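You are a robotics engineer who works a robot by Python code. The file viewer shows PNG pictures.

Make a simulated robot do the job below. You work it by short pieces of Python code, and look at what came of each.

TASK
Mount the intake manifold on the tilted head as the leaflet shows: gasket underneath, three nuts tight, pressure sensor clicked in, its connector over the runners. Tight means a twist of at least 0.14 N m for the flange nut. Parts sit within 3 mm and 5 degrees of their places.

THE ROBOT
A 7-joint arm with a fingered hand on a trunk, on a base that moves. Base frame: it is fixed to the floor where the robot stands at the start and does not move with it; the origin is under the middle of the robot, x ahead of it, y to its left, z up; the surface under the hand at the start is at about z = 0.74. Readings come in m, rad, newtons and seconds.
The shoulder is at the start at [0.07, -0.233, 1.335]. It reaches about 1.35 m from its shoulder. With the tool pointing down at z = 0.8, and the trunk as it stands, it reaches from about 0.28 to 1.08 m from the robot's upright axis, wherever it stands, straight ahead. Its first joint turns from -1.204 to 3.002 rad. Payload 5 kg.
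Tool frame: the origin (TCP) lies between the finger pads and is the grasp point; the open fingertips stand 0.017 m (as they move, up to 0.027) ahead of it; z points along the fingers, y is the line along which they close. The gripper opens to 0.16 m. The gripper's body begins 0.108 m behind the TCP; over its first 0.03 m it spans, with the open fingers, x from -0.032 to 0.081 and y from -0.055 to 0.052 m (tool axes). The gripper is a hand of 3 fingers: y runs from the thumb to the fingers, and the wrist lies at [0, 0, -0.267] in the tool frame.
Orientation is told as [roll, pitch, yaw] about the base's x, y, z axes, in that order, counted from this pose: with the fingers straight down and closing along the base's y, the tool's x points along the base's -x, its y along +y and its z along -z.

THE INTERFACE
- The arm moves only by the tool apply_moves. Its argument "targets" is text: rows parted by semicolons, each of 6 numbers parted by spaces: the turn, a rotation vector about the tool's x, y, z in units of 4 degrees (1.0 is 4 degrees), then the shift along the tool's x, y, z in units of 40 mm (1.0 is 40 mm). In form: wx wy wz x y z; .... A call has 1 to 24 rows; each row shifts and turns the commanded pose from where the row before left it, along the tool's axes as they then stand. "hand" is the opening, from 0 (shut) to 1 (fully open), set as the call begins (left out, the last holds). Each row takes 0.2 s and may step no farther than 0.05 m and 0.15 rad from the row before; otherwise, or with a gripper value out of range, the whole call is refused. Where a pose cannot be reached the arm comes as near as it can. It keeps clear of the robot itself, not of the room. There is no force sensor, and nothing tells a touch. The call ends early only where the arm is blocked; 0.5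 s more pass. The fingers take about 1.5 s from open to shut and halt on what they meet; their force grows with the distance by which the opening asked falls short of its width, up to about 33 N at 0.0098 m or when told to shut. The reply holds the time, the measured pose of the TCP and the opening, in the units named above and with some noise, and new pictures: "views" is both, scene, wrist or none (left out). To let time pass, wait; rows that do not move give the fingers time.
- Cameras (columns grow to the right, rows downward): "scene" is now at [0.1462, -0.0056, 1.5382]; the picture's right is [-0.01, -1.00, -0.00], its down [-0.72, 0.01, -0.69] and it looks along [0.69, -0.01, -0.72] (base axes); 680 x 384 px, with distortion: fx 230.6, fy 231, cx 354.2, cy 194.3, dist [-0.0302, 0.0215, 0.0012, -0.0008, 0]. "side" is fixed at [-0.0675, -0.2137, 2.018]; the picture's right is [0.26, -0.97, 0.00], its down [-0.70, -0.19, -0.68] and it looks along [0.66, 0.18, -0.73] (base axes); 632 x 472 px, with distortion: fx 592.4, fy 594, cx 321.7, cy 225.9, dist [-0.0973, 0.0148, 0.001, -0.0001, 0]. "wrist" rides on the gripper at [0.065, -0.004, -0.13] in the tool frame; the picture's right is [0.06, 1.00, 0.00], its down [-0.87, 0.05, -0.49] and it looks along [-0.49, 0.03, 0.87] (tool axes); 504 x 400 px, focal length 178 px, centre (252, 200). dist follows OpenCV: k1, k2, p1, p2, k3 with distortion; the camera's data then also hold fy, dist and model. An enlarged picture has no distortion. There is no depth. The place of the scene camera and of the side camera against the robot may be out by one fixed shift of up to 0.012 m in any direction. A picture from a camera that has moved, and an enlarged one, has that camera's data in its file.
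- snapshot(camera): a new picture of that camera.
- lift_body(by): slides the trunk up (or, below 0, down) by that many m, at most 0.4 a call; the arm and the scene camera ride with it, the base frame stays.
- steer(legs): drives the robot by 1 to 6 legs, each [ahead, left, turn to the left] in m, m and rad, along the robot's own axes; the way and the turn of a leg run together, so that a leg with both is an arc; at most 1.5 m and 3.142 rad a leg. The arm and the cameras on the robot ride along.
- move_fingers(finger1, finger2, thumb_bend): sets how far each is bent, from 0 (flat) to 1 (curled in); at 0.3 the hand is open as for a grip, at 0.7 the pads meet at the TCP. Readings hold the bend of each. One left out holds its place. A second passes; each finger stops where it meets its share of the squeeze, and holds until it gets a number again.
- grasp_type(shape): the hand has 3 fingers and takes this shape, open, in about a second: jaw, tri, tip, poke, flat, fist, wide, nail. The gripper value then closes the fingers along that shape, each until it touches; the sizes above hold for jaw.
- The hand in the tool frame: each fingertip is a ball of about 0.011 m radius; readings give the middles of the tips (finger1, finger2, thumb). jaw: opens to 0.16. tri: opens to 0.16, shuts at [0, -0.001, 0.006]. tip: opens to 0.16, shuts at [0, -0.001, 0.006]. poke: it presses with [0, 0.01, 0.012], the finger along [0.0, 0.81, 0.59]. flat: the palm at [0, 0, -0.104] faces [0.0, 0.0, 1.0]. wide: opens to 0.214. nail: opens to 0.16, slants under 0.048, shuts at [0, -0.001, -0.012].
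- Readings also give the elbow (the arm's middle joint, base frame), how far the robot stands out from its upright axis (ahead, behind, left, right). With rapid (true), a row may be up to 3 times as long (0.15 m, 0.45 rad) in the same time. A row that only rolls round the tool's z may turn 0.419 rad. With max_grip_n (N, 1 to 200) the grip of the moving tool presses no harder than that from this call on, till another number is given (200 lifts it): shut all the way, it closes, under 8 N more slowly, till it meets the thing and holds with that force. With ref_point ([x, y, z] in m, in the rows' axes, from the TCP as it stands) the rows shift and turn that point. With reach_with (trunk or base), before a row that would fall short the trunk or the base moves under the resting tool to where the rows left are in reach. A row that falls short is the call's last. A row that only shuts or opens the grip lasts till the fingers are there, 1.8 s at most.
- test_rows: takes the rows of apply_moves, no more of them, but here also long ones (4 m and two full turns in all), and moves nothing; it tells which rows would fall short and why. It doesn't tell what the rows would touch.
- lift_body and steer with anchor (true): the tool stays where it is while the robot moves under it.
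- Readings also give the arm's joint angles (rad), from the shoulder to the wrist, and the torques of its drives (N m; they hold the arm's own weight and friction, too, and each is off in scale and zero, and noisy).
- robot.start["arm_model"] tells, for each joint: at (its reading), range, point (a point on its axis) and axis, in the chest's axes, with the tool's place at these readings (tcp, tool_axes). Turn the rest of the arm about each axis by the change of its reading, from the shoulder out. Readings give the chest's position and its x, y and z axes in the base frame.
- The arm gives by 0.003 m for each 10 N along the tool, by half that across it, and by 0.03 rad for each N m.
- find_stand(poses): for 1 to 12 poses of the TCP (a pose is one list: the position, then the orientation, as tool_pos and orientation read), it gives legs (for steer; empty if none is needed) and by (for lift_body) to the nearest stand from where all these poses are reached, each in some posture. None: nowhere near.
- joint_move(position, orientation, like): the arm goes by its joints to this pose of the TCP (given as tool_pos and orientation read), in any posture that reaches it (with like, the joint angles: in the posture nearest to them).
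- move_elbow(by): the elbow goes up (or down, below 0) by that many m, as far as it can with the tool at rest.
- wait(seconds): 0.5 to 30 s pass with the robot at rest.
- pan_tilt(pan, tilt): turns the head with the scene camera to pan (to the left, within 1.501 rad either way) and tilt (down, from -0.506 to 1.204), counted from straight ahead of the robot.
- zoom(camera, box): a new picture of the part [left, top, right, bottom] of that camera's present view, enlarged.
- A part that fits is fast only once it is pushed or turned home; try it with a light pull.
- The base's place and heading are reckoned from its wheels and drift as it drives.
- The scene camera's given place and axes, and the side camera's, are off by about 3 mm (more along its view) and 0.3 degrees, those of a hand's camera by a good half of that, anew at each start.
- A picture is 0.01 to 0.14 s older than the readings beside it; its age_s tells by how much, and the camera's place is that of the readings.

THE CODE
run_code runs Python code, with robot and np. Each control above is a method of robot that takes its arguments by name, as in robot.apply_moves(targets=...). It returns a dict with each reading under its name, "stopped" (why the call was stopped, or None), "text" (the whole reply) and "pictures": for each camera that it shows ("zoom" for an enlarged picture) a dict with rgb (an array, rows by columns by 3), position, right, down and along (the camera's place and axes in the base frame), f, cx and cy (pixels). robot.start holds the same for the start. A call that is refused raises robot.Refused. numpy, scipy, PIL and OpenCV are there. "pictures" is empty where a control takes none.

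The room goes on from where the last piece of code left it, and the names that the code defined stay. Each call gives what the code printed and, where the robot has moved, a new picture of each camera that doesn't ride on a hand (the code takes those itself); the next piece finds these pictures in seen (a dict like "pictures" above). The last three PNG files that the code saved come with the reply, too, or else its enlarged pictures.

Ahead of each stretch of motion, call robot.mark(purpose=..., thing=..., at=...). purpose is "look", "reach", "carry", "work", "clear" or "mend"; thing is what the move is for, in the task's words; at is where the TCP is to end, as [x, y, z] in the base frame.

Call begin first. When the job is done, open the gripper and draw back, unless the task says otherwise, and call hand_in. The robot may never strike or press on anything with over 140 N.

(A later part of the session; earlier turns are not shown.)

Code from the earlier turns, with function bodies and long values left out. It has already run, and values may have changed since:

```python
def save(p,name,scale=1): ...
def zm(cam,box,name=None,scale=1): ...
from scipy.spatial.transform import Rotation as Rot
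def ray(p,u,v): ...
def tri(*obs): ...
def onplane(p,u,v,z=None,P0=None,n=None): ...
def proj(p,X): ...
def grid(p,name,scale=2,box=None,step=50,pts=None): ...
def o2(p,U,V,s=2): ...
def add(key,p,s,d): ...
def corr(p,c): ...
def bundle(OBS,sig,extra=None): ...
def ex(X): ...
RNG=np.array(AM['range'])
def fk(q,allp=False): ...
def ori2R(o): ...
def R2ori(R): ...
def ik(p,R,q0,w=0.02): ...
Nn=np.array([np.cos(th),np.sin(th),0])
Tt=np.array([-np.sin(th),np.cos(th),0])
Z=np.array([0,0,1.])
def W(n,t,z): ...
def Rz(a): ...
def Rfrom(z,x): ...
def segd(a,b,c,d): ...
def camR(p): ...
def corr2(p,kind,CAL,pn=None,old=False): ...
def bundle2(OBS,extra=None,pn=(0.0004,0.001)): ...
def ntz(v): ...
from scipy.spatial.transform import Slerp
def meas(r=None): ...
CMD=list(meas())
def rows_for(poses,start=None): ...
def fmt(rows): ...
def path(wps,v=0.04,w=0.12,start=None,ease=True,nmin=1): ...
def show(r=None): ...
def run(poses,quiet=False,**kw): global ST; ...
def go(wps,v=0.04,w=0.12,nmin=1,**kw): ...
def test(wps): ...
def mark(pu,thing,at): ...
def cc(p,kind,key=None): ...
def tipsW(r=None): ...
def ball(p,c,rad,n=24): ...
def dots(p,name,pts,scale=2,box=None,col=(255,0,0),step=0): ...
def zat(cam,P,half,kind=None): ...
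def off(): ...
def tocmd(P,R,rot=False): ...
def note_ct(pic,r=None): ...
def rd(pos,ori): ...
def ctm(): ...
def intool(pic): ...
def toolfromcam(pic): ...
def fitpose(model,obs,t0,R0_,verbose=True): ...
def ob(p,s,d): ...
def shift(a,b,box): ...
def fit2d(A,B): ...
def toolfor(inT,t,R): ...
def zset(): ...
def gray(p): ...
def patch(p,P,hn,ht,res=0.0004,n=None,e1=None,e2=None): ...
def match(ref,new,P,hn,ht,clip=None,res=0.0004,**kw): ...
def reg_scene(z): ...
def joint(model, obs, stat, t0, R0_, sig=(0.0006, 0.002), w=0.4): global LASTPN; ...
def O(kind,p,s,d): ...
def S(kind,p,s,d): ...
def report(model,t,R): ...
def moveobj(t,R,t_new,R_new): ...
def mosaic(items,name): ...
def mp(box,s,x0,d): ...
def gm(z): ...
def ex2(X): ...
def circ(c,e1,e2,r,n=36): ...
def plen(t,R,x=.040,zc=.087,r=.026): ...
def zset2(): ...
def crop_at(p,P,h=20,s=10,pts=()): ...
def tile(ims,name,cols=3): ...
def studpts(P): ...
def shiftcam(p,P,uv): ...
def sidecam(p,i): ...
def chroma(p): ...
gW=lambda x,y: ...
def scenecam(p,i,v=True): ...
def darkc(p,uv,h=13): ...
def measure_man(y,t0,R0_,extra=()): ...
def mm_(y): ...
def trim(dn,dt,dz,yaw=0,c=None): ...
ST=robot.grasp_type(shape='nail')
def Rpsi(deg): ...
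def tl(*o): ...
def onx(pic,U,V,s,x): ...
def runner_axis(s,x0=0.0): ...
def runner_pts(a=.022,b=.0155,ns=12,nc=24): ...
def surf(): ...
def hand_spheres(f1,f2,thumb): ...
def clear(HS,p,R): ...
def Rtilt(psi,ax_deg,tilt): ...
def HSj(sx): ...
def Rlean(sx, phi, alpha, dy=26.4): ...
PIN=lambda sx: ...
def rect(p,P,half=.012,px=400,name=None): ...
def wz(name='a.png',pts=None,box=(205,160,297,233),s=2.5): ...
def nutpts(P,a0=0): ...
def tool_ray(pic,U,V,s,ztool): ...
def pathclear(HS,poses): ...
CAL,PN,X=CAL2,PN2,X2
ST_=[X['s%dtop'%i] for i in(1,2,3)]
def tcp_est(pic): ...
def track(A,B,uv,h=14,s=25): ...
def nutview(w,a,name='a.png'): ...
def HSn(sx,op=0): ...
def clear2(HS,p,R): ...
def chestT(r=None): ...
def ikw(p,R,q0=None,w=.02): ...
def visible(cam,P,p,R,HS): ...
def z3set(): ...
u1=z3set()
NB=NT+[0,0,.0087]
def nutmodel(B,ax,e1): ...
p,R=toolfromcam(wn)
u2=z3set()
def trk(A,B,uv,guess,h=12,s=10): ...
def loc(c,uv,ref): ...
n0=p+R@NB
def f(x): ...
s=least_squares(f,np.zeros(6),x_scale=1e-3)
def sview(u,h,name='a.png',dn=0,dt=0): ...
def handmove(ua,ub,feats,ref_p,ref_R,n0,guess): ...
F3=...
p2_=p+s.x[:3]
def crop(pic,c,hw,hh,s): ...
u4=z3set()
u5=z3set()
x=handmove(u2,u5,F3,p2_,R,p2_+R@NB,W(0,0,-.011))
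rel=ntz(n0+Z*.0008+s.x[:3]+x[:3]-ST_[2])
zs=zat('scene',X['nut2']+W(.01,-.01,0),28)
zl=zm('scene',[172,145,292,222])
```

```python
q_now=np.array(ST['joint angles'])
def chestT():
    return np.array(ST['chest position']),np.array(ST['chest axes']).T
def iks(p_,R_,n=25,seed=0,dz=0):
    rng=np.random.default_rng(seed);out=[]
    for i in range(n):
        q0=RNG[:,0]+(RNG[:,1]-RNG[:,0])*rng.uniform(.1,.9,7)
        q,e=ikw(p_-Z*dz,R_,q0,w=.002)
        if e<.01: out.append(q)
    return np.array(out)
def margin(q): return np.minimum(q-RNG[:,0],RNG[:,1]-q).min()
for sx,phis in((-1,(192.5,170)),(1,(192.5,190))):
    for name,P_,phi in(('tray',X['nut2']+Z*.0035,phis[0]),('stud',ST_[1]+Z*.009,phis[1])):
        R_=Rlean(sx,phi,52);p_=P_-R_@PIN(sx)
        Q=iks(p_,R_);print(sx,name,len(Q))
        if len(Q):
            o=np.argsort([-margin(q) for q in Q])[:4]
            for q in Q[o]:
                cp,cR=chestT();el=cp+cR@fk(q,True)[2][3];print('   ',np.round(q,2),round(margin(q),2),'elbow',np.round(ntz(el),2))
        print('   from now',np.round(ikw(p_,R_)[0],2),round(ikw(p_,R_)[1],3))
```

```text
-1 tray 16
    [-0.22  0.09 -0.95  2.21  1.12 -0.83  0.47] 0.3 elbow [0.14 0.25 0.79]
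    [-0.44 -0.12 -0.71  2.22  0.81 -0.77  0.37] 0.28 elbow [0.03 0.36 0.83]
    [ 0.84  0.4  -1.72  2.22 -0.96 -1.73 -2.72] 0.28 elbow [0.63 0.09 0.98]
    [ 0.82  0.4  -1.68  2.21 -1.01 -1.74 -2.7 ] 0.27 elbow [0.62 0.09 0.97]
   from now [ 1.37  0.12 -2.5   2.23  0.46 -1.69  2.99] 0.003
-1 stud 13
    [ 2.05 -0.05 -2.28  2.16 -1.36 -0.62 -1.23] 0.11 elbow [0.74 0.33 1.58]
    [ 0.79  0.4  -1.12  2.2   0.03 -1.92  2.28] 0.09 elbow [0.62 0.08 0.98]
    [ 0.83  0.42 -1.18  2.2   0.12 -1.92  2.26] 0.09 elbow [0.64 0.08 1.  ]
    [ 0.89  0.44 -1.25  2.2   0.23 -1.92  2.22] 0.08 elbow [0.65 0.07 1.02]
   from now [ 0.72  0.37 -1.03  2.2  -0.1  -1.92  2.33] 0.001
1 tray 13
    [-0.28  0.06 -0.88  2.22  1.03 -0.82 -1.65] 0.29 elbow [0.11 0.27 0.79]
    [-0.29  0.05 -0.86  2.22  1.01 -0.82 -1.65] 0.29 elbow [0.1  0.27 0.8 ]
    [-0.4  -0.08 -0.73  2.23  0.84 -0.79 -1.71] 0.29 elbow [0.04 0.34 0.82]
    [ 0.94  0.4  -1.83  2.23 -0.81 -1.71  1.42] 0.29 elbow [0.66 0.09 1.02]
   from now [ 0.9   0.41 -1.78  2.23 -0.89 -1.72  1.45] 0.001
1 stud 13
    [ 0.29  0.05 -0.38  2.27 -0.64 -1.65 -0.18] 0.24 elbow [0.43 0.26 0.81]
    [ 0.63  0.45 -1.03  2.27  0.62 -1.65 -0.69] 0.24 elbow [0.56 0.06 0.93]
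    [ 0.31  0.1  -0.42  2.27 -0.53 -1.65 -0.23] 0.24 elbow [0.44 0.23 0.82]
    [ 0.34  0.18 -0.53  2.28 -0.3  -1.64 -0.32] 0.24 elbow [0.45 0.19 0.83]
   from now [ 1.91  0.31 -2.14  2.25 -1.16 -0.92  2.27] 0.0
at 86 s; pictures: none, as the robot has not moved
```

```python
def swivel(p_,R_,dz=0,n=60):
    Q=iks(p_,R_,n,dz=dz);cp,cR=chestT();cp=cp+Z*dz
    if not len(Q): print('   none');return
    E=np.array([ntz(cp+cR@fk(q,True)[2][3]) for q in Q]);o=np.argsort(E[:,2]);last=None
    for i in o:
        if last is None or np.linalg.norm(E[i]-E[last])>.09 or np.abs(Q[i]-Q[last]).max()>1.5:
            print('   ',np.round(Q[i],2),'m',round(margin(Q[i]),2),'elbow',np.round(E[i],2));last=i
for dz in (0,.2):
  for sx,phis in((-1,(192.5,170)),(1,(192.5,190))):
    for name,P_,phi in(('tray',X['nut2']+Z*.0035,phis[0]),('stud',ST_[1]+Z*.009,phis[1])):
        R_=Rlean(sx,phi,52);p_=P_-R_@PIN(sx);print(dz,sx,name);swivel(p_,R_,dz,40)
```

```text
0 -1 tray
    [-0.22  0.09 -0.95  2.21  1.12 -0.83  0.47] m 0.3 elbow [0.14 0.25 0.79]
    [ 0.07  0.24 -1.27  2.19  1.46 -0.92  0.56] m 0.01 elbow [0.28 0.17 0.79]
    [-0.4  -0.08 -0.75  2.22  0.87 -0.78  0.39] m 0.29 elbow [0.05 0.34 0.82]
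    [-0.54 -0.27 -0.58  2.23  0.63 -0.74  0.3 ] m 0.13 elbow [-0.01  0.44  0.87]
    [ 0.54  0.37 -1.36  2.19 -1.46 -1.8  -2.59] m 0.01 elbow [0.52 0.11 0.89]
    [-0.59 -0.35 -0.52  2.23  0.54 -0.73  0.26] m 0.05 elbow [-0.03  0.48  0.89]
    [ 0.76  0.4  -1.61  2.21 -1.12 -1.75 -2.67] m 0.26 elbow [0.6  0.09 0.95]
    [ 1.37  0.11 -2.51  2.23  0.47 -1.7   2.99] m 0.01 elbow [0.78 0.23 1.2 ]
0 -1 stud
    [ 0.44  0.07 -0.56  2.18 -0.89 -1.97  2.57] m 0.04 elbow [0.51 0.25 0.85]
    [ 0.54  0.22 -0.75  2.19 -0.55 -1.94  2.47] m 0.07 elbow [0.55 0.18 0.88]
    [ 0.79  0.4  -1.12  2.2   0.03 -1.92  2.28] m 0.09 elbow [0.62 0.08 0.98]
    [ 0.99  0.46 -1.39  2.19  0.41 -1.93  2.16] m 0.08 elbow [0.68 0.06 1.06]
    [ 1.99  0.   -2.21  2.15 -1.46 -0.65 -1.24] m 0.01 elbow [0.76 0.3  1.55]
0 1 tray
    [ 0.08  0.26 -1.28  2.2   1.46 -0.93 -1.54] m 0.01 elbow [0.29 0.16 0.79]
    [-0.28  0.06 -0.88  2.22  1.03 -0.82 -1.65] m 0.29 elbow [0.11 0.27 0.79]
    [-0.4  -0.08 -0.73  2.23  0.84 -0.79 -1.71] m 0.29 elbow [0.04 0.34 0.82]
    [-0.51 -0.22 -0.6   2.23  0.67 -0.76 -1.78] m 0.18 elbow [-0.    0.41  0.85]
    [ 0.56  0.38 -1.37  2.2  -1.46 -1.8   1.6 ] m 0.01 elbow [0.53 0.1  0.89]
    [-0.61 -0.39 -0.48  2.24  0.48 -0.73 -1.85] m 0.01 elbow [-0.03  0.5   0.9 ]
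    [ 0.72  0.41 -1.56  2.21 -1.2  -1.75  1.54] m 0.25 elbow [0.59 0.08 0.94]
    [ 0.94  0.4  -1.83  2.23 -0.81 -1.71  1.42] m 0.29 elbow [0.66 0.09 1.02]
    [ 1.15  0.34 -2.12  2.24 -0.34 -1.68  1.23] m 0.27 elbow [0.72 0.12 1.1 ]
0 1 stud
    [ 0.29  0.05 -0.38  2.27 -0.64 -1.65 -0.18] m 0.24 elbow [0.43 0.26 0.81]
    [ 0.36  0.22 -0.57  2.28 -0.22 -1.64 -0.35] m 0.24 elbow [0.46 0.17 0.84]
    [ 0.63  0.45 -1.03  2.27  0.62 -1.65 -0.69] m 0.24 elbow [0.56 0.06 0.93]
    [ 1.64  0.43 -1.81  2.24 -1.46 -0.98  2.2 ] m 0.01 elbow [0.76 0.07 1.37]
    [ 2.11  0.13 -2.39  2.26 -0.89 -0.87  2.35] m 0.17 elbow [0.73 0.22 1.61]
0.2 -1 tray
    [-0.17  0.24 -0.99  1.84  0.8  -0.63  1.07] m 0.65 elbow [0.16 0.16 0.99]
    [ 0.17  0.38 -1.47  1.81  1.07 -0.81  1.31] m 0.39 elbow [0.33 0.1  1.01]
    [-0.42 -0.01 -0.6   1.86  0.49 -0.51  0.81] m 0.39 elbow [0.03 0.3  1.02]
    [ 0.2   0.39 -1.51  1.81  1.1  -0.82  1.33] m 0.37 elbow [0.35 0.09 1.02]
    [-0.44 -0.04 -0.57  1.86  0.46 -0.5   0.79] m 0.36 elbow [0.02 0.31 1.02]
    [ 0.44  0.38 -1.83  1.79  1.26 -0.96  1.48] m 0.21 elbow [0.46 0.1  1.05]
    [-0.53 -0.23 -0.38  1.86  0.27 -0.46  0.64] m 0.17 elbow [-0.01  0.41  1.06]
    [ 1.09 -0.04 -2.42  1.79 -1.27 -1.54 -1.65] m 0.15 elbow [0.72 0.32 1.26]
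0.2 -1 stud
    [ 0.09 -0.16 -0.66  1.94  1.35 -0.85  0.33] m 0.12 elbow [0.31 0.39 1.  ]
    [-0.04 -0.39 -0.45  1.97  1.1  -0.73  0.22] m 0.01 elbow [0.25 0.5  1.03]
    [ 0.65  0.39 -1.1   1.97 -0.99 -1.71 -2.98] m 0.02 elbow [0.57 0.09 1.13]
    [ 0.78  0.47 -1.35  2.   -0.45 -1.67  2.99] m 0.01 elbow [0.61 0.05 1.18]
    [ 0.99  0.48 -1.73  2.    0.39 -1.67  2.49] m 0.34 elbow [0.66 0.05 1.25]
0.2 1 tray
    [-0.25  0.2  -0.88  1.85  0.71 -0.59 -1.1 ] m 0.6 elbow [0.12 0.19 1.  ]
    [-0.06  0.32 -1.15  1.84  0.89 -0.69 -0.94] m 0.58 elbow [0.22 0.12 1.  ]
    [-0.35  0.1  -0.73  1.86  0.59 -0.55 -1.19] m 0.5 elbow [0.07 0.24 1.  ]
    [ 0.1   0.38 -1.37  1.82  1.02 -0.77 -0.83] m 0.45 elbow [0.3  0.1  1.01]
    [-0.39  0.04 -0.65  1.86  0.53 -0.53 -1.24] m 0.44 elbow [0.05 0.27 1.01]
    [ 0.13  0.39 -1.4   1.82  1.03 -0.78 -0.81] m 0.43 elbow [0.31 0.09 1.01]
    [-0.42  0.   -0.61  1.86  0.49 -0.51 -1.28] m 0.41 elbow [0.04 0.29 1.02]
    [ 0.41  0.4  -1.78  1.8   1.23 -0.94 -0.64] m 0.24 elbow [0.44 0.09 1.05]
    [-0.54 -0.23 -0.36  1.87  0.25 -0.46 -1.47] m 0.17 elbow [-0.01  0.41  1.06]
    [ 0.45  0.39 -1.85  1.8   1.26 -0.97 -0.61] m 0.21 elbow [0.46 0.09 1.06]
    [-0.58 -0.36 -0.24  1.87  0.13 -0.45 -1.57] m 0.04 elbow [-0.02  0.47  1.08]
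    [ 0.7   0.3  -2.2   1.78  1.43 -1.13 -0.45] m 0.04 elbow [0.57 0.13 1.11]
    [ 1.15 -0.01 -2.48  1.84 -0.84 -1.53  2.16] m 0.09 elbow [0.74 0.3  1.28]
0.2 1 stud
    [ 0.02  0.03 -0.57  2.07  0.7  -1.11 -1.42] m 0.43 elbow [0.28 0.27 0.98]
    [-0.05 -0.14 -0.43  2.07  0.65 -1.07 -1.6 ] m 0.26 elbow [0.24 0.36 0.99]
    [ 0.1   0.17 -0.69  2.07  0.72 -1.15 -1.24] m 0.45 elbow [0.32 0.2  0.99]
    [-0.06 -0.17 -0.4   2.07  0.64 -1.06 -1.64] m 0.23 elbow [0.24 0.38 0.99]
    [-0.12 -0.39 -0.25  2.07  0.56 -1.01 -1.85] m 0.01 elbow [0.21 0.49 1.03]
    [ 0.3   0.4  -0.95  2.07  0.67 -1.23 -0.84] m 0.45 elbow [0.41 0.08 1.04]
    [ 0.63  0.6  -1.31  2.08  0.35 -1.29 -0.15] m 0.44 elbow [ 0.53 -0.01  1.15]
    [ 0.83  0.64 -1.49  2.08  0.05 -1.31  0.29] m 0.43 elbow [ 0.59 -0.03  1.22]
    [ 1.12  0.61 -1.74  2.08 -0.36 -1.29  0.92] m 0.44 elbow [ 0.67 -0.02  1.33]
    [ 1.32  0.53 -1.95  2.07 -0.57 -1.26  1.32] m 0.44 elbow [0.72 0.02 1.4 ]
at 86 s; pictures: none, as the robot has not moved
```

```python
for dz in (-.2,-.1,0,.1):
    for al in (50,55):
        R_=Rlean(-1,170,al);p_=ST_[1]+Z*.009-R_@PIN(-1)
        best=None
        for q1 in np.linspace(1.6,2.8,7):
            q,e=ikw(p_-Z*dz,R_,[q1,-.05,-2.28,2.16,-1.3,-.62,-1.23],w=.005)
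            if e<.01 and (best is None or margin(q)>margin(best)): best=q
        print(dz,al,None if best is None else (np.round(best,2),round(margin(best),2)))
R_=Rlean(-1,260,52);p_=X['nut2']+Z*.0035-R_@PIN(-1);swivel(p_,R_,0,50)
cp,cR=chestT()
print('elbow now',ntz(ST['elbow']))
```

```text
-0.2 50 (array([ 2.46,  0.05, -2.21,  2.2 , -1.15, -0.27, -1.45]), np.float64(0.31))
-0.2 55 (array([ 2.5 , -0.04, -2.27,  2.23, -1.13, -0.34, -1.35]), np.float64(0.28))
-0.1 50 (array([ 2.32, -0.04, -2.29,  2.2 , -1.15, -0.42, -1.34]), np.float64(0.28))
-0.1 55 (array([ 2.32, -0.11, -2.32,  2.22, -1.21, -0.49, -1.23]), np.float64(0.25))
0 50 (array([ 2.13, -0.09, -2.35,  2.16, -1.21, -0.57, -1.26]), np.float64(0.22))
0 55 (array([ 2.12, -0.17, -2.38,  2.17, -1.29, -0.63, -1.12]), np.float64(0.17))
0.1 50 (array([ 1.91, -0.09, -2.38,  2.07, -1.31, -0.72, -1.23]), np.float64(0.16))
0.1 55 (array([ 1.92, -0.2 , -2.45,  2.07, -1.36, -0.75, -1.07]), np.float64(0.11))
    [ 0.1   0.42 -0.46  2.11 -1.23 -0.5   1.75] m 0.24 elbow [0.32 0.06 0.83]
    [ 0.24  0.59 -0.71  2.13 -0.99 -0.43  1.81] m 0.39 elbow [ 0.38 -0.02  0.88]
    [ 0.5   0.75 -1.1   2.14 -0.7  -0.37  1.9 ] m 0.37 elbow [ 0.46 -0.09  0.97]
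    [ 0.77  0.81 -1.46  2.15 -0.47 -0.34  1.97] m 0.37 elbow [ 0.53 -0.11  1.05]
    [ 1.18  0.75 -2.01  2.15 -0.13 -0.31  2.08] m 0.36 elbow [ 0.63 -0.09  1.16]
elbow now [ 0.6787 -0.0541  1.4738]
at 86 s; pictures: none, as the robot has not moved
```

```python
for k in ['cFR','psFR','psNL','FL','NL','FR','NR','platescrew','rackNR','rackNRb','boltA','boltB','boltC','boltD']: print(k,ntz(X[k]))
def boxd(P,lo,hi):
    q=np.c_[P@Nn,P@Tt,P[:,2]];return np.linalg.norm(np.maximum(np.maximum(np.array(lo)-q,q-np.array(hi)),0),axis=1)
def envclear(HS,p_,R_):
    c=p_+HS[:,:3]@R_.T
    return np.round(np.array([clear2(HS,p_,R_)[0],(boxd(c,(.765,.265,.7),(.97,.775,.99))-HS[:,3]).min(),(c[:,2]-HS[:,3]).min()-.7548])*1e3,1)
AL=52
RT=Rlean(1,262,AL);PT2=np.r_[X['nut2'][:2],.7546+.0118]-RT@PIN(1)
RS=Rlean(1,190,AL);PS2=ST_[1]+Z*(.0118-.0045)-RS@PIN(1)
print(ntz(PT2),ntz(PS2),[ntz(RT[:,i]) for i in range(3)])
print('tray',envclear(HSj(1),PT2,RT))
for h in(0,.004,.008,.012,.02): print(h,envclear(HSj(1),PS2+Z*h,RS))
sl=Slerp([0,1],Rot.from_matrix([CMD[1],RT]));print(np.degrees(Rot.from_matrix(CMD[1].T@RT).magnitude()))
wp=[(CMD[0]+W(0,0,.011),CMD[1]),(CMD[0]+W(-.004,-.03,.018),CMD[1]),(W(.84,.26,1.04),sl(.15).as_matrix()),(W(.70,.33,1.01),sl(.5).as_matrix()),(W(.665,.47,.90),sl(.85).as_matrix()),(PT2+W(-.004,-.025,.035),RT)]
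ps=path(wp,v=.045,w=.145);q=np.array(ST['joint angles'])
for p_,R_ in ps:
    q,e=ikw(p_,R_,q);print(ntz(p_),envclear(HSn(1,6),p_,R_),np.round(q,2),round(e,3))
test(wp)
```

```text
cFR [0.9428 0.313  0.983 ]
psFR [1.0036 0.2678 0.7562]
psNL [0.799  0.7769 0.7573]
FL [0.6875 0.4521 0.7585]
NL [0.6317 0.4535 0.7584]
FR [0.6772 0.0247 0.7584]
NR [0.6216 0.0258 0.7582]
platescrew [0.7985 0.2679 0.7568]
rackNR [0.6067 0.1236 0.7535]
rackNRb [0.6076 0.1233 0.7394]
boltA [0.8032 0.6047 0.9775]
boltB [0.8027 0.5021 0.9781]
boltC [0.8031 0.3878 0.977 ]
boltD [0.8032 0.2969 0.9772]
[0.6824 0.5873 0.7749] [0.8972 0.5119 1.0209] [array([-0.5637, -0.4613, -0.6851]), array([-0.8187,  0.4222,  0.3893]), array([ 0.1097,  0.7803, -0.6157])]
tray [211.9  28.5   0.3]
0 [  6.4  11.1 246.3]
0.004 [  7.2  15.1 250.3]
0.008 [  8.   19.1 254.3]
0.012 [  8.4  23.1 258.3]
0.02 [  8.4  31.1 266.3]
154.8230566837218
[0.9231 0.2984 1.0149] [ 24.1  24.9 260.1] [ 1.91  0.69 -2.02  1.81 -1.23  0.26  2.84] 0.0
[0.9042 0.2746 1.0239] [ 37.   35.3 269.8] [ 1.94  0.76 -2.02  1.89 -1.22  0.23  2.78] 0.0
[0.8742 0.2666 1.0338] [ 38.9  44.3 279.5] [ 1.98  0.82 -2.02  2.01 -1.21  0.16  2.7 ] 0.0
[0.8457 0.2608 1.0397] [ 49.6  49.4 283.9] [ 2.    0.89 -2.02  2.12 -1.18  0.1   2.61] 0.0
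[0.8226 0.2595 1.0395] [ 66.5  48.4 282.1] [ 2.01  0.94 -2.02  2.2  -1.16  0.03  2.51] 0.0
[0.7975 0.2634 1.0372] [ 88.1  44.4 277.7] [ 2.01  1.   -2.02  2.29 -1.12 -0.04  2.41] 0.0
[0.7717 0.2716 1.0335] [105.2  40.1 271. ] [ 2.    1.04 -2.02  2.37 -1.09 -0.11  2.31] 0.0
[0.7471 0.2834 1.0286] [120.1  44.9 263.2] [ 1.99  1.08 -2.02  2.44 -1.04 -0.18  2.19] 0.0
[0.7256 0.2979 1.0227] [136.2  46.7 254.5] [ 1.96  1.11 -2.03  2.5  -0.99 -0.24  2.07] 0.0
[0.709  0.3144 1.0162] [151.5  51.1 245.3] [ 2.3   0.95 -2.56  2.5  -0.6  -0.26  1.89] 0.14
[0.6992 0.3321 1.0091] [163.4  55.  236. ] [ 2.25  0.97 -2.56  2.5  -0.53 -0.28  1.7 ] 0.217
[0.6928 0.3506 0.9997] [174.4  57.2 224.6] [ 2.2   0.98 -2.56  2.5  -0.44 -0.31  1.51] 0.24
[0.6869 0.3699 0.9869] [186.9  59.9 210.3] [ 2.13  0.98 -2.56  2.5  -0.35 -0.34  1.31] 0.225
[0.6815 0.3902 0.9711] [197.4  64.7 193.4] [ 2.05  0.97 -2.56  2.5  -0.25 -0.38  1.11] 0.171
[0.6764 0.4114 0.953 ] [206.   70.7 174.6] [ 1.97  0.95 -2.56  2.5  -0.15 -0.42  0.91] 0.079
[0.6717 0.4338 0.933 ] [207.2  68.9 154.4] [ 1.88  0.93 -2.53  2.49 -0.07 -0.44  0.72] 0.0
[0.6672 0.4573 0.9115] [209.1  64.  133.2] [ 1.79  0.89 -2.51  2.45 -0.   -0.41  0.54] 0.0
[0.664  0.4827 0.8883] [208.5  57.7 110.7] [ 1.71  0.84 -2.5   2.4   0.06 -0.38  0.38] 0.0
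[0.6675 0.5131 0.8591] [205.5  45.4  82.6] [ 1.64  0.76 -2.48  2.33  0.11 -0.33  0.25] 0.0
[0.6749 0.5467 0.8256] [201.   29.7  50.7] [ 1.58  0.68 -2.46  2.24  0.14 -0.27  0.14] 0.0
[0.6784 0.5623 0.8099] [198.8  22.7  35.8] [ 1.55  0.64 -2.45  2.2   0.15 -0.25  0.09] 0.0
24 would fall short: row 11, 12, 13, 14, 15, 16, 17, 18, 19, 20, 21 (row 11: joint 4 at its end (1 is at the shoulder); short by 0.006 m and 0.035 rad; another posture of the arm reaches the last pose; with reach_with the robot looks for a place from which the rows are in reach)
fingertips at the last pose, as now bent (base frame): [[0.811, 0.285, 0.811], [0.832, 0.289, 0.832], [0.836, 0.271, 0.812]]
at 86 s; pictures: scene, side
```

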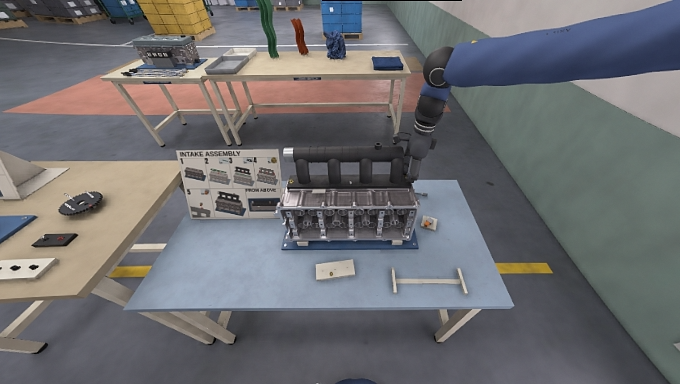

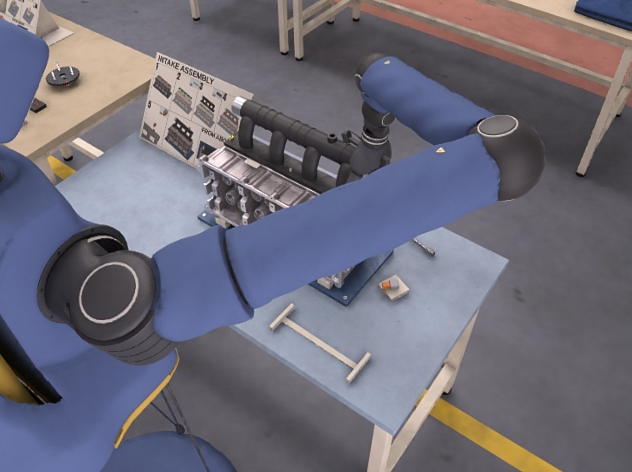

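```python
sR=lambda s_: sl(s_).as_matrix()
wpA=[(CMD[0]+W(0,0,.011),CMD[1]),(CMD[0]+W(-.004,-.024,.018),CMD[1]),(W(.86,.30,1.04),sR(.1)),(W(.785,.39,1.035),sR(.3)),(W(.71,.49,.975),sR(.55))]
wpB=[(W(.675,.54,.885),sR(.82)),(PT2+W(-.004,-.02,.035),RT)]
wpC=[(PT2,RT),(PT2+Z*.03,RT),(W(.70,.58,.93),Rlean(1,255,AL)),(W(.745,.555,1.035),Rlean(1,235,AL)),(W(.82,.525,1.05),Rlean(1,203,AL)),(PS2+W(-.025,0,.016),RS),(PS2,RS)]
ps=path(wpA+wpB+wpC,v=.045,w=.145);q=np.array(ST['joint angles'])
for p_,R_ in ps:
    q,e=ikw(p_,R_,q);print(ntz(p_),envclear(HSj(1),p_,R_),np.round(q,2),round(e,3))
test(wpA+wpB+wpC)
```

```text
[0.9227 0.2992 1.015 ] [ 18.9   6.4 241.6] [ 1.91  0.69 -2.02  1.81 -1.23  0.26  2.85] 0.0
[0.9004 0.285  1.0273] [ 24.2  19.  254.2] [ 1.95  0.75 -2.02  1.9  -1.22  0.22  2.79] 0.0
[0.8681 0.2954 1.0389] [ 14.8  31.3 266.5] [ 1.97  0.78 -2.    2.03 -1.2   0.16  2.76] 0.0
[0.8462 0.3113 1.0398] [ 22.1  32.1 267.3] [ 1.98  0.8  -2.    2.12 -1.17  0.09  2.71] 0.0
[0.8266 0.3333 1.039 ] [ 37.   30.5 265.7] [ 1.98  0.8  -1.99  2.19 -1.14  0.02  2.66] 0.0
[0.8082 0.3582 1.0376] [ 48.3  28.3 263.5] [ 1.97  0.79 -1.98  2.26 -1.11 -0.05  2.61] 0.0
[0.7907 0.3825 1.0357] [ 68.2  25.8 261. ] [ 1.96  0.78 -1.97  2.32 -1.08 -0.13  2.55] 0.0
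[0.7739 0.4043 1.0321] [ 92.3  21.5 256.7] [ 1.94  0.77 -1.96  2.37 -1.05 -0.21  2.48] 0.0
[0.7568 0.4267 1.0231] [103.5  16.5 247.2] [ 1.91  0.75 -1.96  2.42 -1.01 -0.29  2.39] 0.0
[0.7404 0.4485 1.0102] [117.3  10.7 233.8] [ 1.87  0.73 -1.96  2.46 -0.97 -0.39  2.29] 0.0
[0.7256 0.4685 0.9953] [134.3  10.5 218.5] [ 1.81  0.72 -1.97  2.48 -0.92 -0.49  2.15] 0.0
[0.7135 0.4851 0.9801] [151.5  21.9 203.1] [ 1.75  0.72 -1.97  2.49 -0.86 -0.57  1.98] 0.0
[0.7043 0.4977 0.9658] [167.   31.6 188.7] [ 1.68  0.74 -1.96  2.49 -0.78 -0.62  1.77] 0.0
[0.6961 0.5084 0.9506] [177.8  41.5 173.5] [ 1.6   0.77 -1.96  2.49 -0.68 -0.65  1.52] 0.0
[0.6888 0.5178 0.9343] [189.   50.4 157.3] [ 1.52  0.8  -1.95  2.47 -0.57 -0.66  1.26] 0.0
[0.6826 0.5262 0.9172] [201.2  58.4 140.4] [ 1.45  0.83 -1.95  2.45 -0.47 -0.64  1.  ] 0.0
[0.6777 0.534  0.8993] [207.7  65.3 122.8] [ 1.39  0.85 -1.96  2.42 -0.37 -0.6   0.76] 0.0
[0.6744 0.5416 0.8809] [207.1  60.9 104.8] [ 1.34  0.85 -1.97  2.38 -0.3  -0.54  0.55] 0.0
[0.6739 0.548  0.8627] [203.9  53.7  87.1] [ 1.3   0.85 -1.98  2.34 -0.25 -0.46  0.37] 0.0
[0.6754 0.5544 0.8432] [200.8  44.9  68.3] [ 1.28  0.84 -1.99  2.28 -0.21 -0.37  0.21] 0.0
[0.6776 0.5629 0.8203] [198.1  35.8  46. ] [ 1.26  0.82 -2.01  2.22 -0.19 -0.29  0.06] 0.0
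[0.6813 0.5821 0.7835] [208.9  29.6   8.9] [ 1.22  0.76 -2.02  2.15 -0.15 -0.26 -0.02] 0.0
[0.6824 0.5873 0.8013] [198.6  28.5  26.7] [ 1.24  0.76 -2.01  2.17 -0.17 -0.27  0.01] 0.0
[0.6846 0.5864 0.8435] [183.   28.6  68.9] [ 1.29  0.78 -1.99  2.24 -0.21 -0.32  0.09] 0.0
[0.6909 0.5839 0.8853] [171.1  25.  110.6] [ 1.35  0.8  -1.96  2.29 -0.25 -0.36  0.18] 0.0
[0.6991 0.5804 0.9258] [162.9  19.4 151.2] [ 1.41  0.81 -1.94  2.34 -0.3  -0.39  0.28] 0.0
[0.7111 0.574  0.9702] [149.9  15.3 195.5] [ 1.47  0.82 -1.91  2.4  -0.35 -0.49  0.45] 0.0
[0.7286 0.5638 1.014 ] [140.1  19.7 239.4] [ 1.56  0.82 -1.89  2.45 -0.43 -0.58  0.65] 0.0
[0.7466 0.5542 1.0357] [130.5  27.5 261. ] [ 1.62  0.79 -1.89  2.47 -0.5  -0.67  0.83] 0.0
[0.7629 0.5467 1.0417] [116.4  32.5 267.1] [ 1.67  0.75 -1.9   2.48 -0.58 -0.79  1.03] 0.0
[0.7794 0.5397 1.0462] [100.4  36.4 271.6] [ 1.73  0.67 -1.93  2.48 -0.7  -0.88  1.29] 0.0
[0.7975 0.5328 1.049 ] [ 83.7  39.1 274.3] [ 1.81  0.56 -1.98  2.46 -0.88 -0.95  1.63] 0.0
[0.8187 0.5254 1.05  ] [ 65.5  40.2 275.4] [ 1.88  0.44 -2.03  2.43 -1.07 -0.96  1.98] 0.0
[0.8475 0.5165 1.0452] [ 43.7  35.3 270.5] [ 1.91  0.35 -2.07  2.37 -1.21 -0.94  2.25] 0.0
[0.881  0.5114 1.0324] [ 17.7  22.6 257.8] [ 1.9   0.31 -2.09  2.29 -1.26 -0.92  2.34] 0.0
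[0.8972 0.5119 1.0209] [  6.4  11.1 246.3] [ 1.87  0.33 -2.1   2.25 -1.2  -0.93  2.25] 0.0
24 every row is in reach
fingertips at the last pose, as now bent (base frame): [[1.008, 0.183, 1.022], [1.019, 0.164, 1.043], [1.003, 0.155, 1.024]]
at 86 s; pictures: scene, side
```

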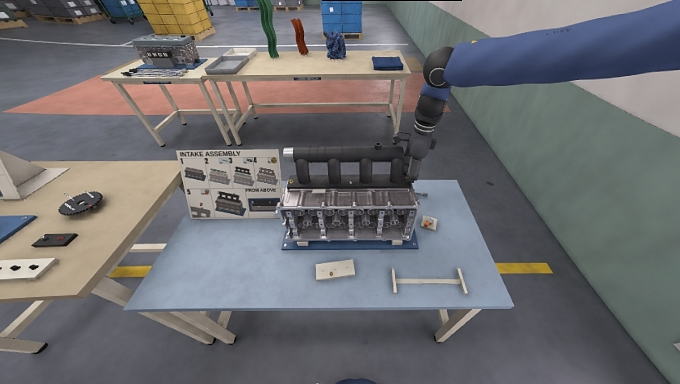

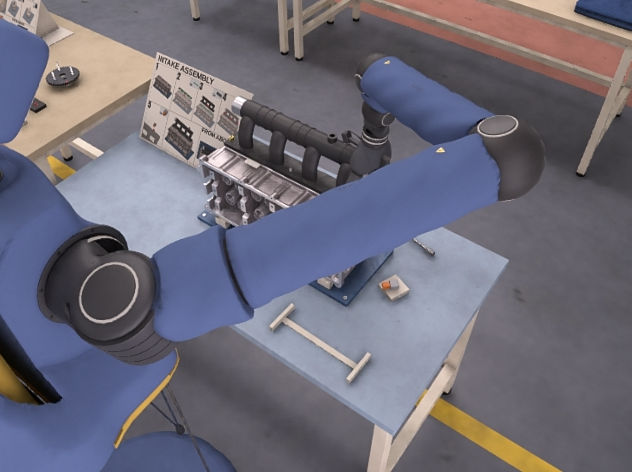

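```python
mark('clear','flange nut on the right stud',CMD[0]+W(-.004,-.024,.018))
r=run([(CMD[0].copy(),CMD[1])],hand=.085)
wpA=[(CMD[0]+W(0,0,.012),CMD[1]),(CMD[0]+W(-.005,-.022,.020),CMD[1]),(W(.855,.305,1.045),sR(.08)),(W(.775,.44,1.05),sR(.3))]
ps=path(wpA,v=.04,w=.145)
ps=[(CMD[0]+Z*.005,CMD[1]),(CMD[0]+W(0,-.003,.012),CMD[1])]+path(wpA[1:],v=.042,w=.145,start=[CMD[0]+W(0,-.003,.012),CMD[1]])
for p_,R_ in ps: print(ntz(p_),envclear(HSn(1,6),p_,R_))
u6=z3set();sview(u6,-.0045)
```

```text
t 86.7 stopped None ntz [0.9219 0.3086 1.0023] err mm [-1.24 -1.05  2.25] rot mrad [ 2.8 -3.2 -1.3] w 0.0125
  q [1.901, 0.679, -2.011, 1.833, -1.216, 0.239, 2.876] tq [47.01, -5.91, 23.38, 1.46, 0.56, -0.46, 0.38] 
  tips [[0.0151, 0.0167, -0.011], [-0.0151, 0.0176, -0.0119], [0.0002, -0.0189, -0.0132]] bend [0.72, 0.72, 0.57]
[0.9231 0.3096 1.0051] [ 12.8  15.  250.2]
[0.9231 0.3066 1.0121] [ 15.9  22.  257.2]
[0.9184 0.2878 1.0199] [ 30.3  29.8 265. ]
[0.8837 0.2906 1.0361] [ 18.2  47.  282.2]
[0.8526 0.3075 1.0453] [ 12.   55.7 290.9]
[0.8339 0.3295 1.0472] [ 28.6  56.3 291.5]
[0.8157 0.3558 1.0486] [ 38.5  56.3 291.5]
[0.7983 0.3867 1.0495] [ 59.9  55.8 290.7]
[0.782  0.4224 1.05  ] [ 80.5  54.9 288.4]
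[0.775 0.44  1.05 ] [ 83.6  55.  287.2]
at 87 s; pictures: scene, side, a.png
```

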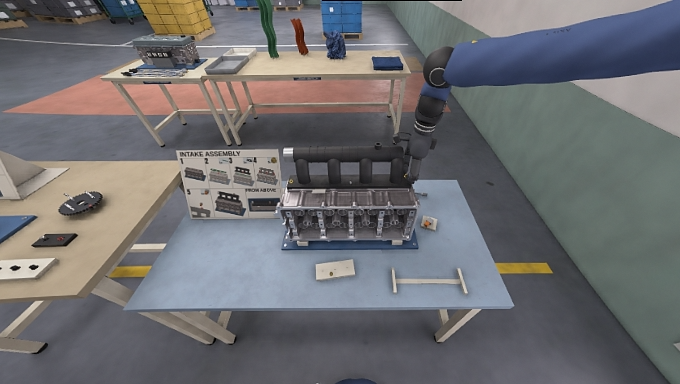

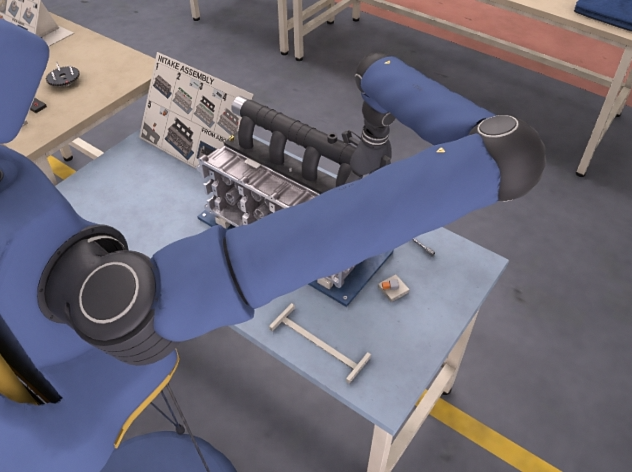

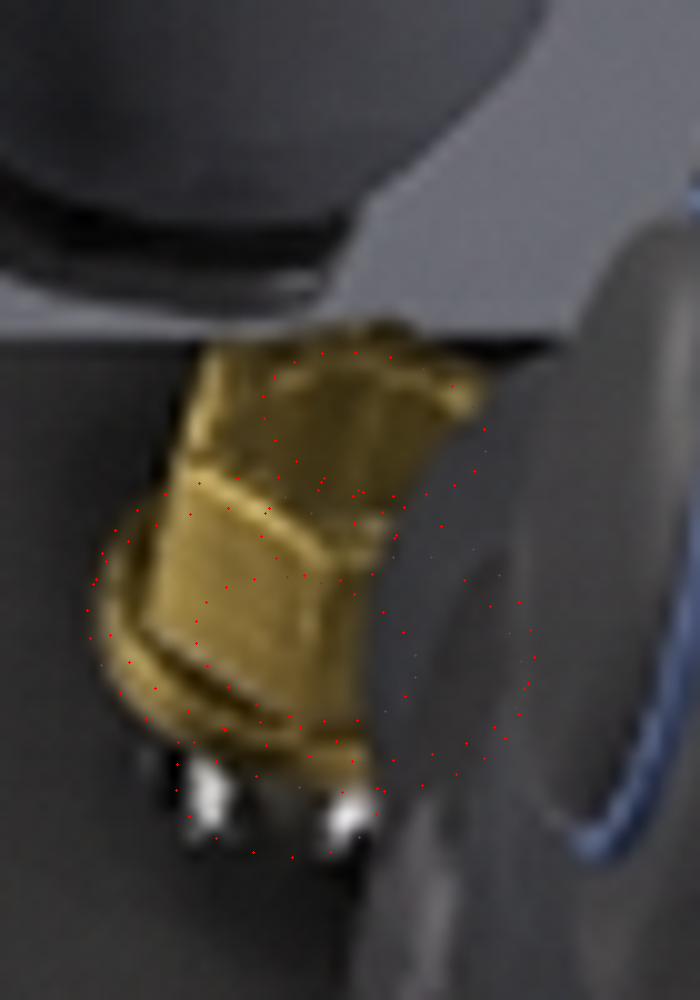

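```python
wpA=[(CMD[0]+W(-.008,-.022,.021),CMD[1]),(W(.845,.298,1.046),sR(.09)),(W(.775,.44,1.05),sR(.3))]
ps=[(CMD[0]+Z*.005,CMD[1]),(CMD[0]+W(0,-.003,.013),CMD[1])]+path(wpA,v=.042,w=.145,start=[CMD[0]+W(0,-.003,.013),CMD[1]])
print(min(envclear(HSn(1,6),p_,R_)[0] for p_,R_ in ps[2:]))
r=run(ps[:3]+ps[3:])
mark('reach','last flange nut on the tray',PT2)
ST=robot.grasp_type(shape='jaw');show()
wpB=[(W(.712,.535,.99),sR(.52)),(W(.68,.56,.895),sR(.8)),(PT2+W(-.003,-.018,.03),RT)]
ps=path(wpB,v=.045,w=.145);q=np.array(ST['joint angles'])
HSo=hand_spheres([(91,6),(85,-20),(68,-58),(42,-105)],[(91,6),(85,-20),(68,-58),(42,-105)],[(92,5),(85,-20),(68,-58),(42,-105)])
for p_,R_ in ps:
    q,e=ikw(p_,R_,q);print(ntz(p_),envclear(HSo,p_,R_),envclear(HSj(1),p_,R_),np.round(q,2),round(e,3))
test(wpB)
zz=zat('scene',ST_[2],14);save(zz,'a.png',1)
```

```text
23.1
t 89.9 stopped None ntz [0.7717 0.4421 1.0492] err mm [-3.3   2.08 -0.8 ] rot mrad [ 4.2  1.3 -5.8] w 0.0131
  q [1.974, 0.658, -1.913, 2.363, -1.1, -0.14, 2.688] tq [38.75, -5.07, 20.76, 1.28, 1.17, -0.87, 0.3] 
  tips [[0.0151, 0.0167, -0.011], [-0.0151, 0.0176, -0.0119], [0.0002, -0.0189, -0.0132]] bend [0.72, 0.72, 0.57]
t 90.8 stopped None ntz [0.7709 0.4416 1.0485] err mm [-4.07  1.58 -1.5 ] rot mrad [ 4.2  1.3 -5.8] w 0.1583
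  q [1.972, 0.658, -1.915, 2.363, -1.1, -0.14, 2.686] tq [38.42, -4.21, 19.85, 2.32, 0.94, -1.2, 0.35] 
  tips [[0.0149, 0.0875, 0.0073], [-0.0149, 0.0878, 0.0075], [-0.0002, -0.0886, 0.0054]] bend [0.31, 0.31, 0.32]
[0.7651 0.4559 1.0432] [ 58.   57.7 238.8] [ 94.1  33.5 267.9] [ 1.95  0.65 -1.92  2.37 -1.08 -0.19  2.62] 0.0
[0.7481 0.4832 1.0303] [ 78.8  61.8 221.4] [112.1  27.6 254.4] [ 1.92  0.61 -1.92  2.41 -1.05 -0.29  2.55] 0.0
[0.7328 0.507  1.0168] [ 93.8  51.7 203.9] [133.5  19.3 240.4] [ 1.88  0.58 -1.92  2.44 -1.01 -0.39  2.46] 0.0
[0.7201 0.5252 1.0026] [114.9  42.9 186.4] [142.3  18.4 225.9] [ 1.83  0.57 -1.93  2.46 -0.98 -0.48  2.33] 0.0
[0.7108 0.5362 0.9877] [135.4  33.9 169. ] [151.8  24.5 210.8] [ 1.77  0.58 -1.93  2.47 -0.92 -0.57  2.15] 0.0
[0.703  0.5429 0.9724] [155.4  32.6 151.9] [162.   33.2 195.3] [ 1.7   0.61 -1.93  2.47 -0.85 -0.63  1.93] 0.0
[0.6956 0.5482 0.9564] [175.3  41.9 134.9] [173.2  41.9 179.3] [ 1.62  0.66 -1.93  2.47 -0.75 -0.67  1.67] 0.0
[0.6891 0.5523 0.9397] [192.7  54.1 118. ] [185.1  49.9 162.6] [ 1.54  0.71 -1.93  2.46 -0.64 -0.69  1.39] 0.0
[0.684  0.5557 0.9222] [205.6  47.1 101. ] [197.3  56.8 145.3] [ 1.46  0.75 -1.93  2.44 -0.53 -0.67  1.11] 0.0
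[0.6808 0.5587 0.9037] [204.5  38.7  84. ] [204.5  62.1 127.1] [ 1.4   0.79 -1.93  2.41 -0.42 -0.63  0.85] 0.0
[0.6794 0.5616 0.884 ] [200.9  29.1  66.5] [200.9  56.5 107.9] [ 1.35  0.81 -1.94  2.37 -0.34 -0.56  0.62] 0.0
[0.6785 0.5644 0.8627] [199.1  19.8  48.1] [199.1  49.6  87.1] [ 1.31  0.82 -1.96  2.33 -0.27 -0.48  0.41] 0.0
[0.6782 0.5668 0.84  ] [198.9  11.   29. ] [198.9  42.5  64.9] [ 1.28  0.82 -1.97  2.28 -0.23 -0.39  0.23] 0.0
[0.6788 0.5687 0.816 ] [199.    2.5   9.2] [199.   35.   41.7] [ 1.26  0.81 -1.99  2.22 -0.2  -0.3   0.07] 0.0
[0.6794 0.5693 0.8049] [199.8  -1.3   0.2] [199.8  31.5  30.3] [ 1.25  0.8  -2.    2.19 -0.19 -0.25  0.  ] 0.0
17 every row is in reach
fingertips at the last pose, as now bent (base frame): [[0.774, 0.356, 0.825], [0.794, 0.364, 0.846], [0.892, 0.239, 0.768]]
at 91 s; pictures: scene, side, a.png
```

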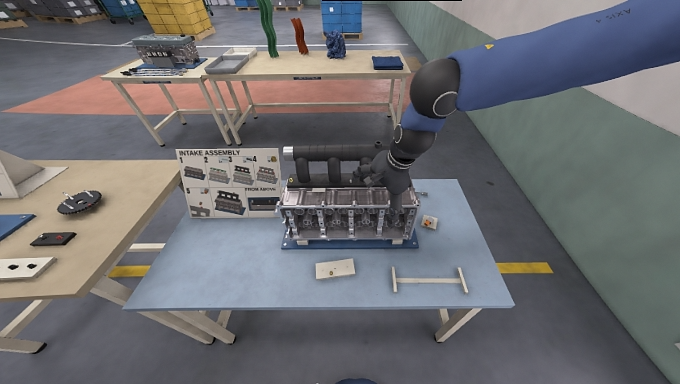

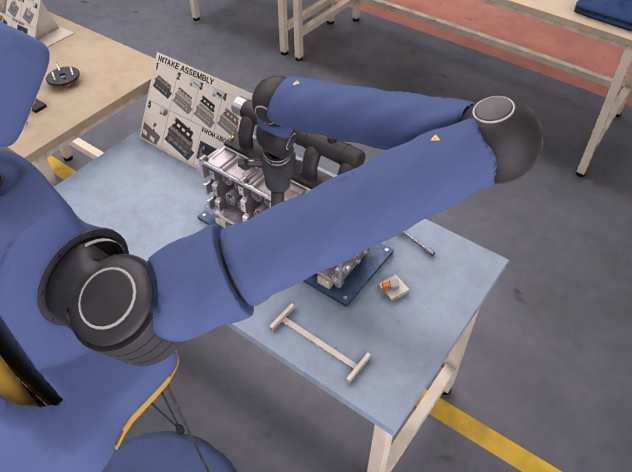

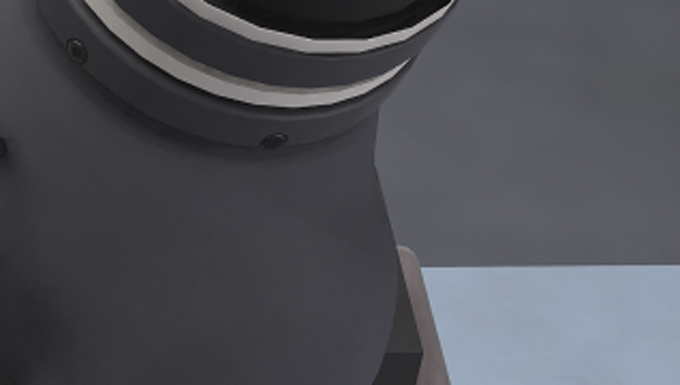

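```python
r=run(ps,hand=.06)
def tset():
    w=zm('wrist',[205,160,297,233]);note_ct(w)
    return dict(w=w,s=zm('scene',BS),d=zm('side',BD))
b=robot.snapshot(camera='scene')['pictures']['scene'];u,v=proj(cc(b,'scene'),X['nut2']+W(0,-.01,.01));BS=[u-28,v-16,u+28,v+16]
b=robot.snapshot(camera='side')['pictures']['side'];u,v=proj(cc(b,'side'),X['nut2']+W(0,-.01,.01));BD=[u-40,v-30,u+40,v+30];print(BS,BD)
BS=[float(a) for a in BS];BD=[float(a) for a in BD]
v1=tset();wf=robot.snapshot(camera='wrist')['pictures']['wrist']
save(wf,'a.png',2);dots(cc(v1['s'],'scene'),'b.png',nutpts(X['nut2']),2);save(v1['d'],'c.png',1.5)
```

```text
t 94.9 stopped None ntz [0.6793 0.5709 0.8059] err mm [-0.16  1.61  0.98] rot mrad [ 2.8 -4.4 -3.9] w 0.0093
  q [1.237, 0.808, -1.983, 2.208, -0.195, -0.274, -0.002] tq [33.86, 8.2, 19.25, 14.51, 2.76, 0.25, 0.22] 
  tips [[0.0146, 0.0145, 0.0051], [-0.015, 0.0155, 0.0057], [-0.0007, -0.0169, 0.0055]] bend [0.68, 0.68, 0.68]
[np.float64(305.3912590748619), np.float64(254.86399564052732), np.float64(361.3912590748619), np.float64(286.8639956405273)] [np.float64(185.44343074300224), np.float64(237.56741459588426), np.float64(265.44343074300224), np.float64(297.56741459588426)]
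at 95 s; pictures: scene, side, a.png, b.png, c.png
```

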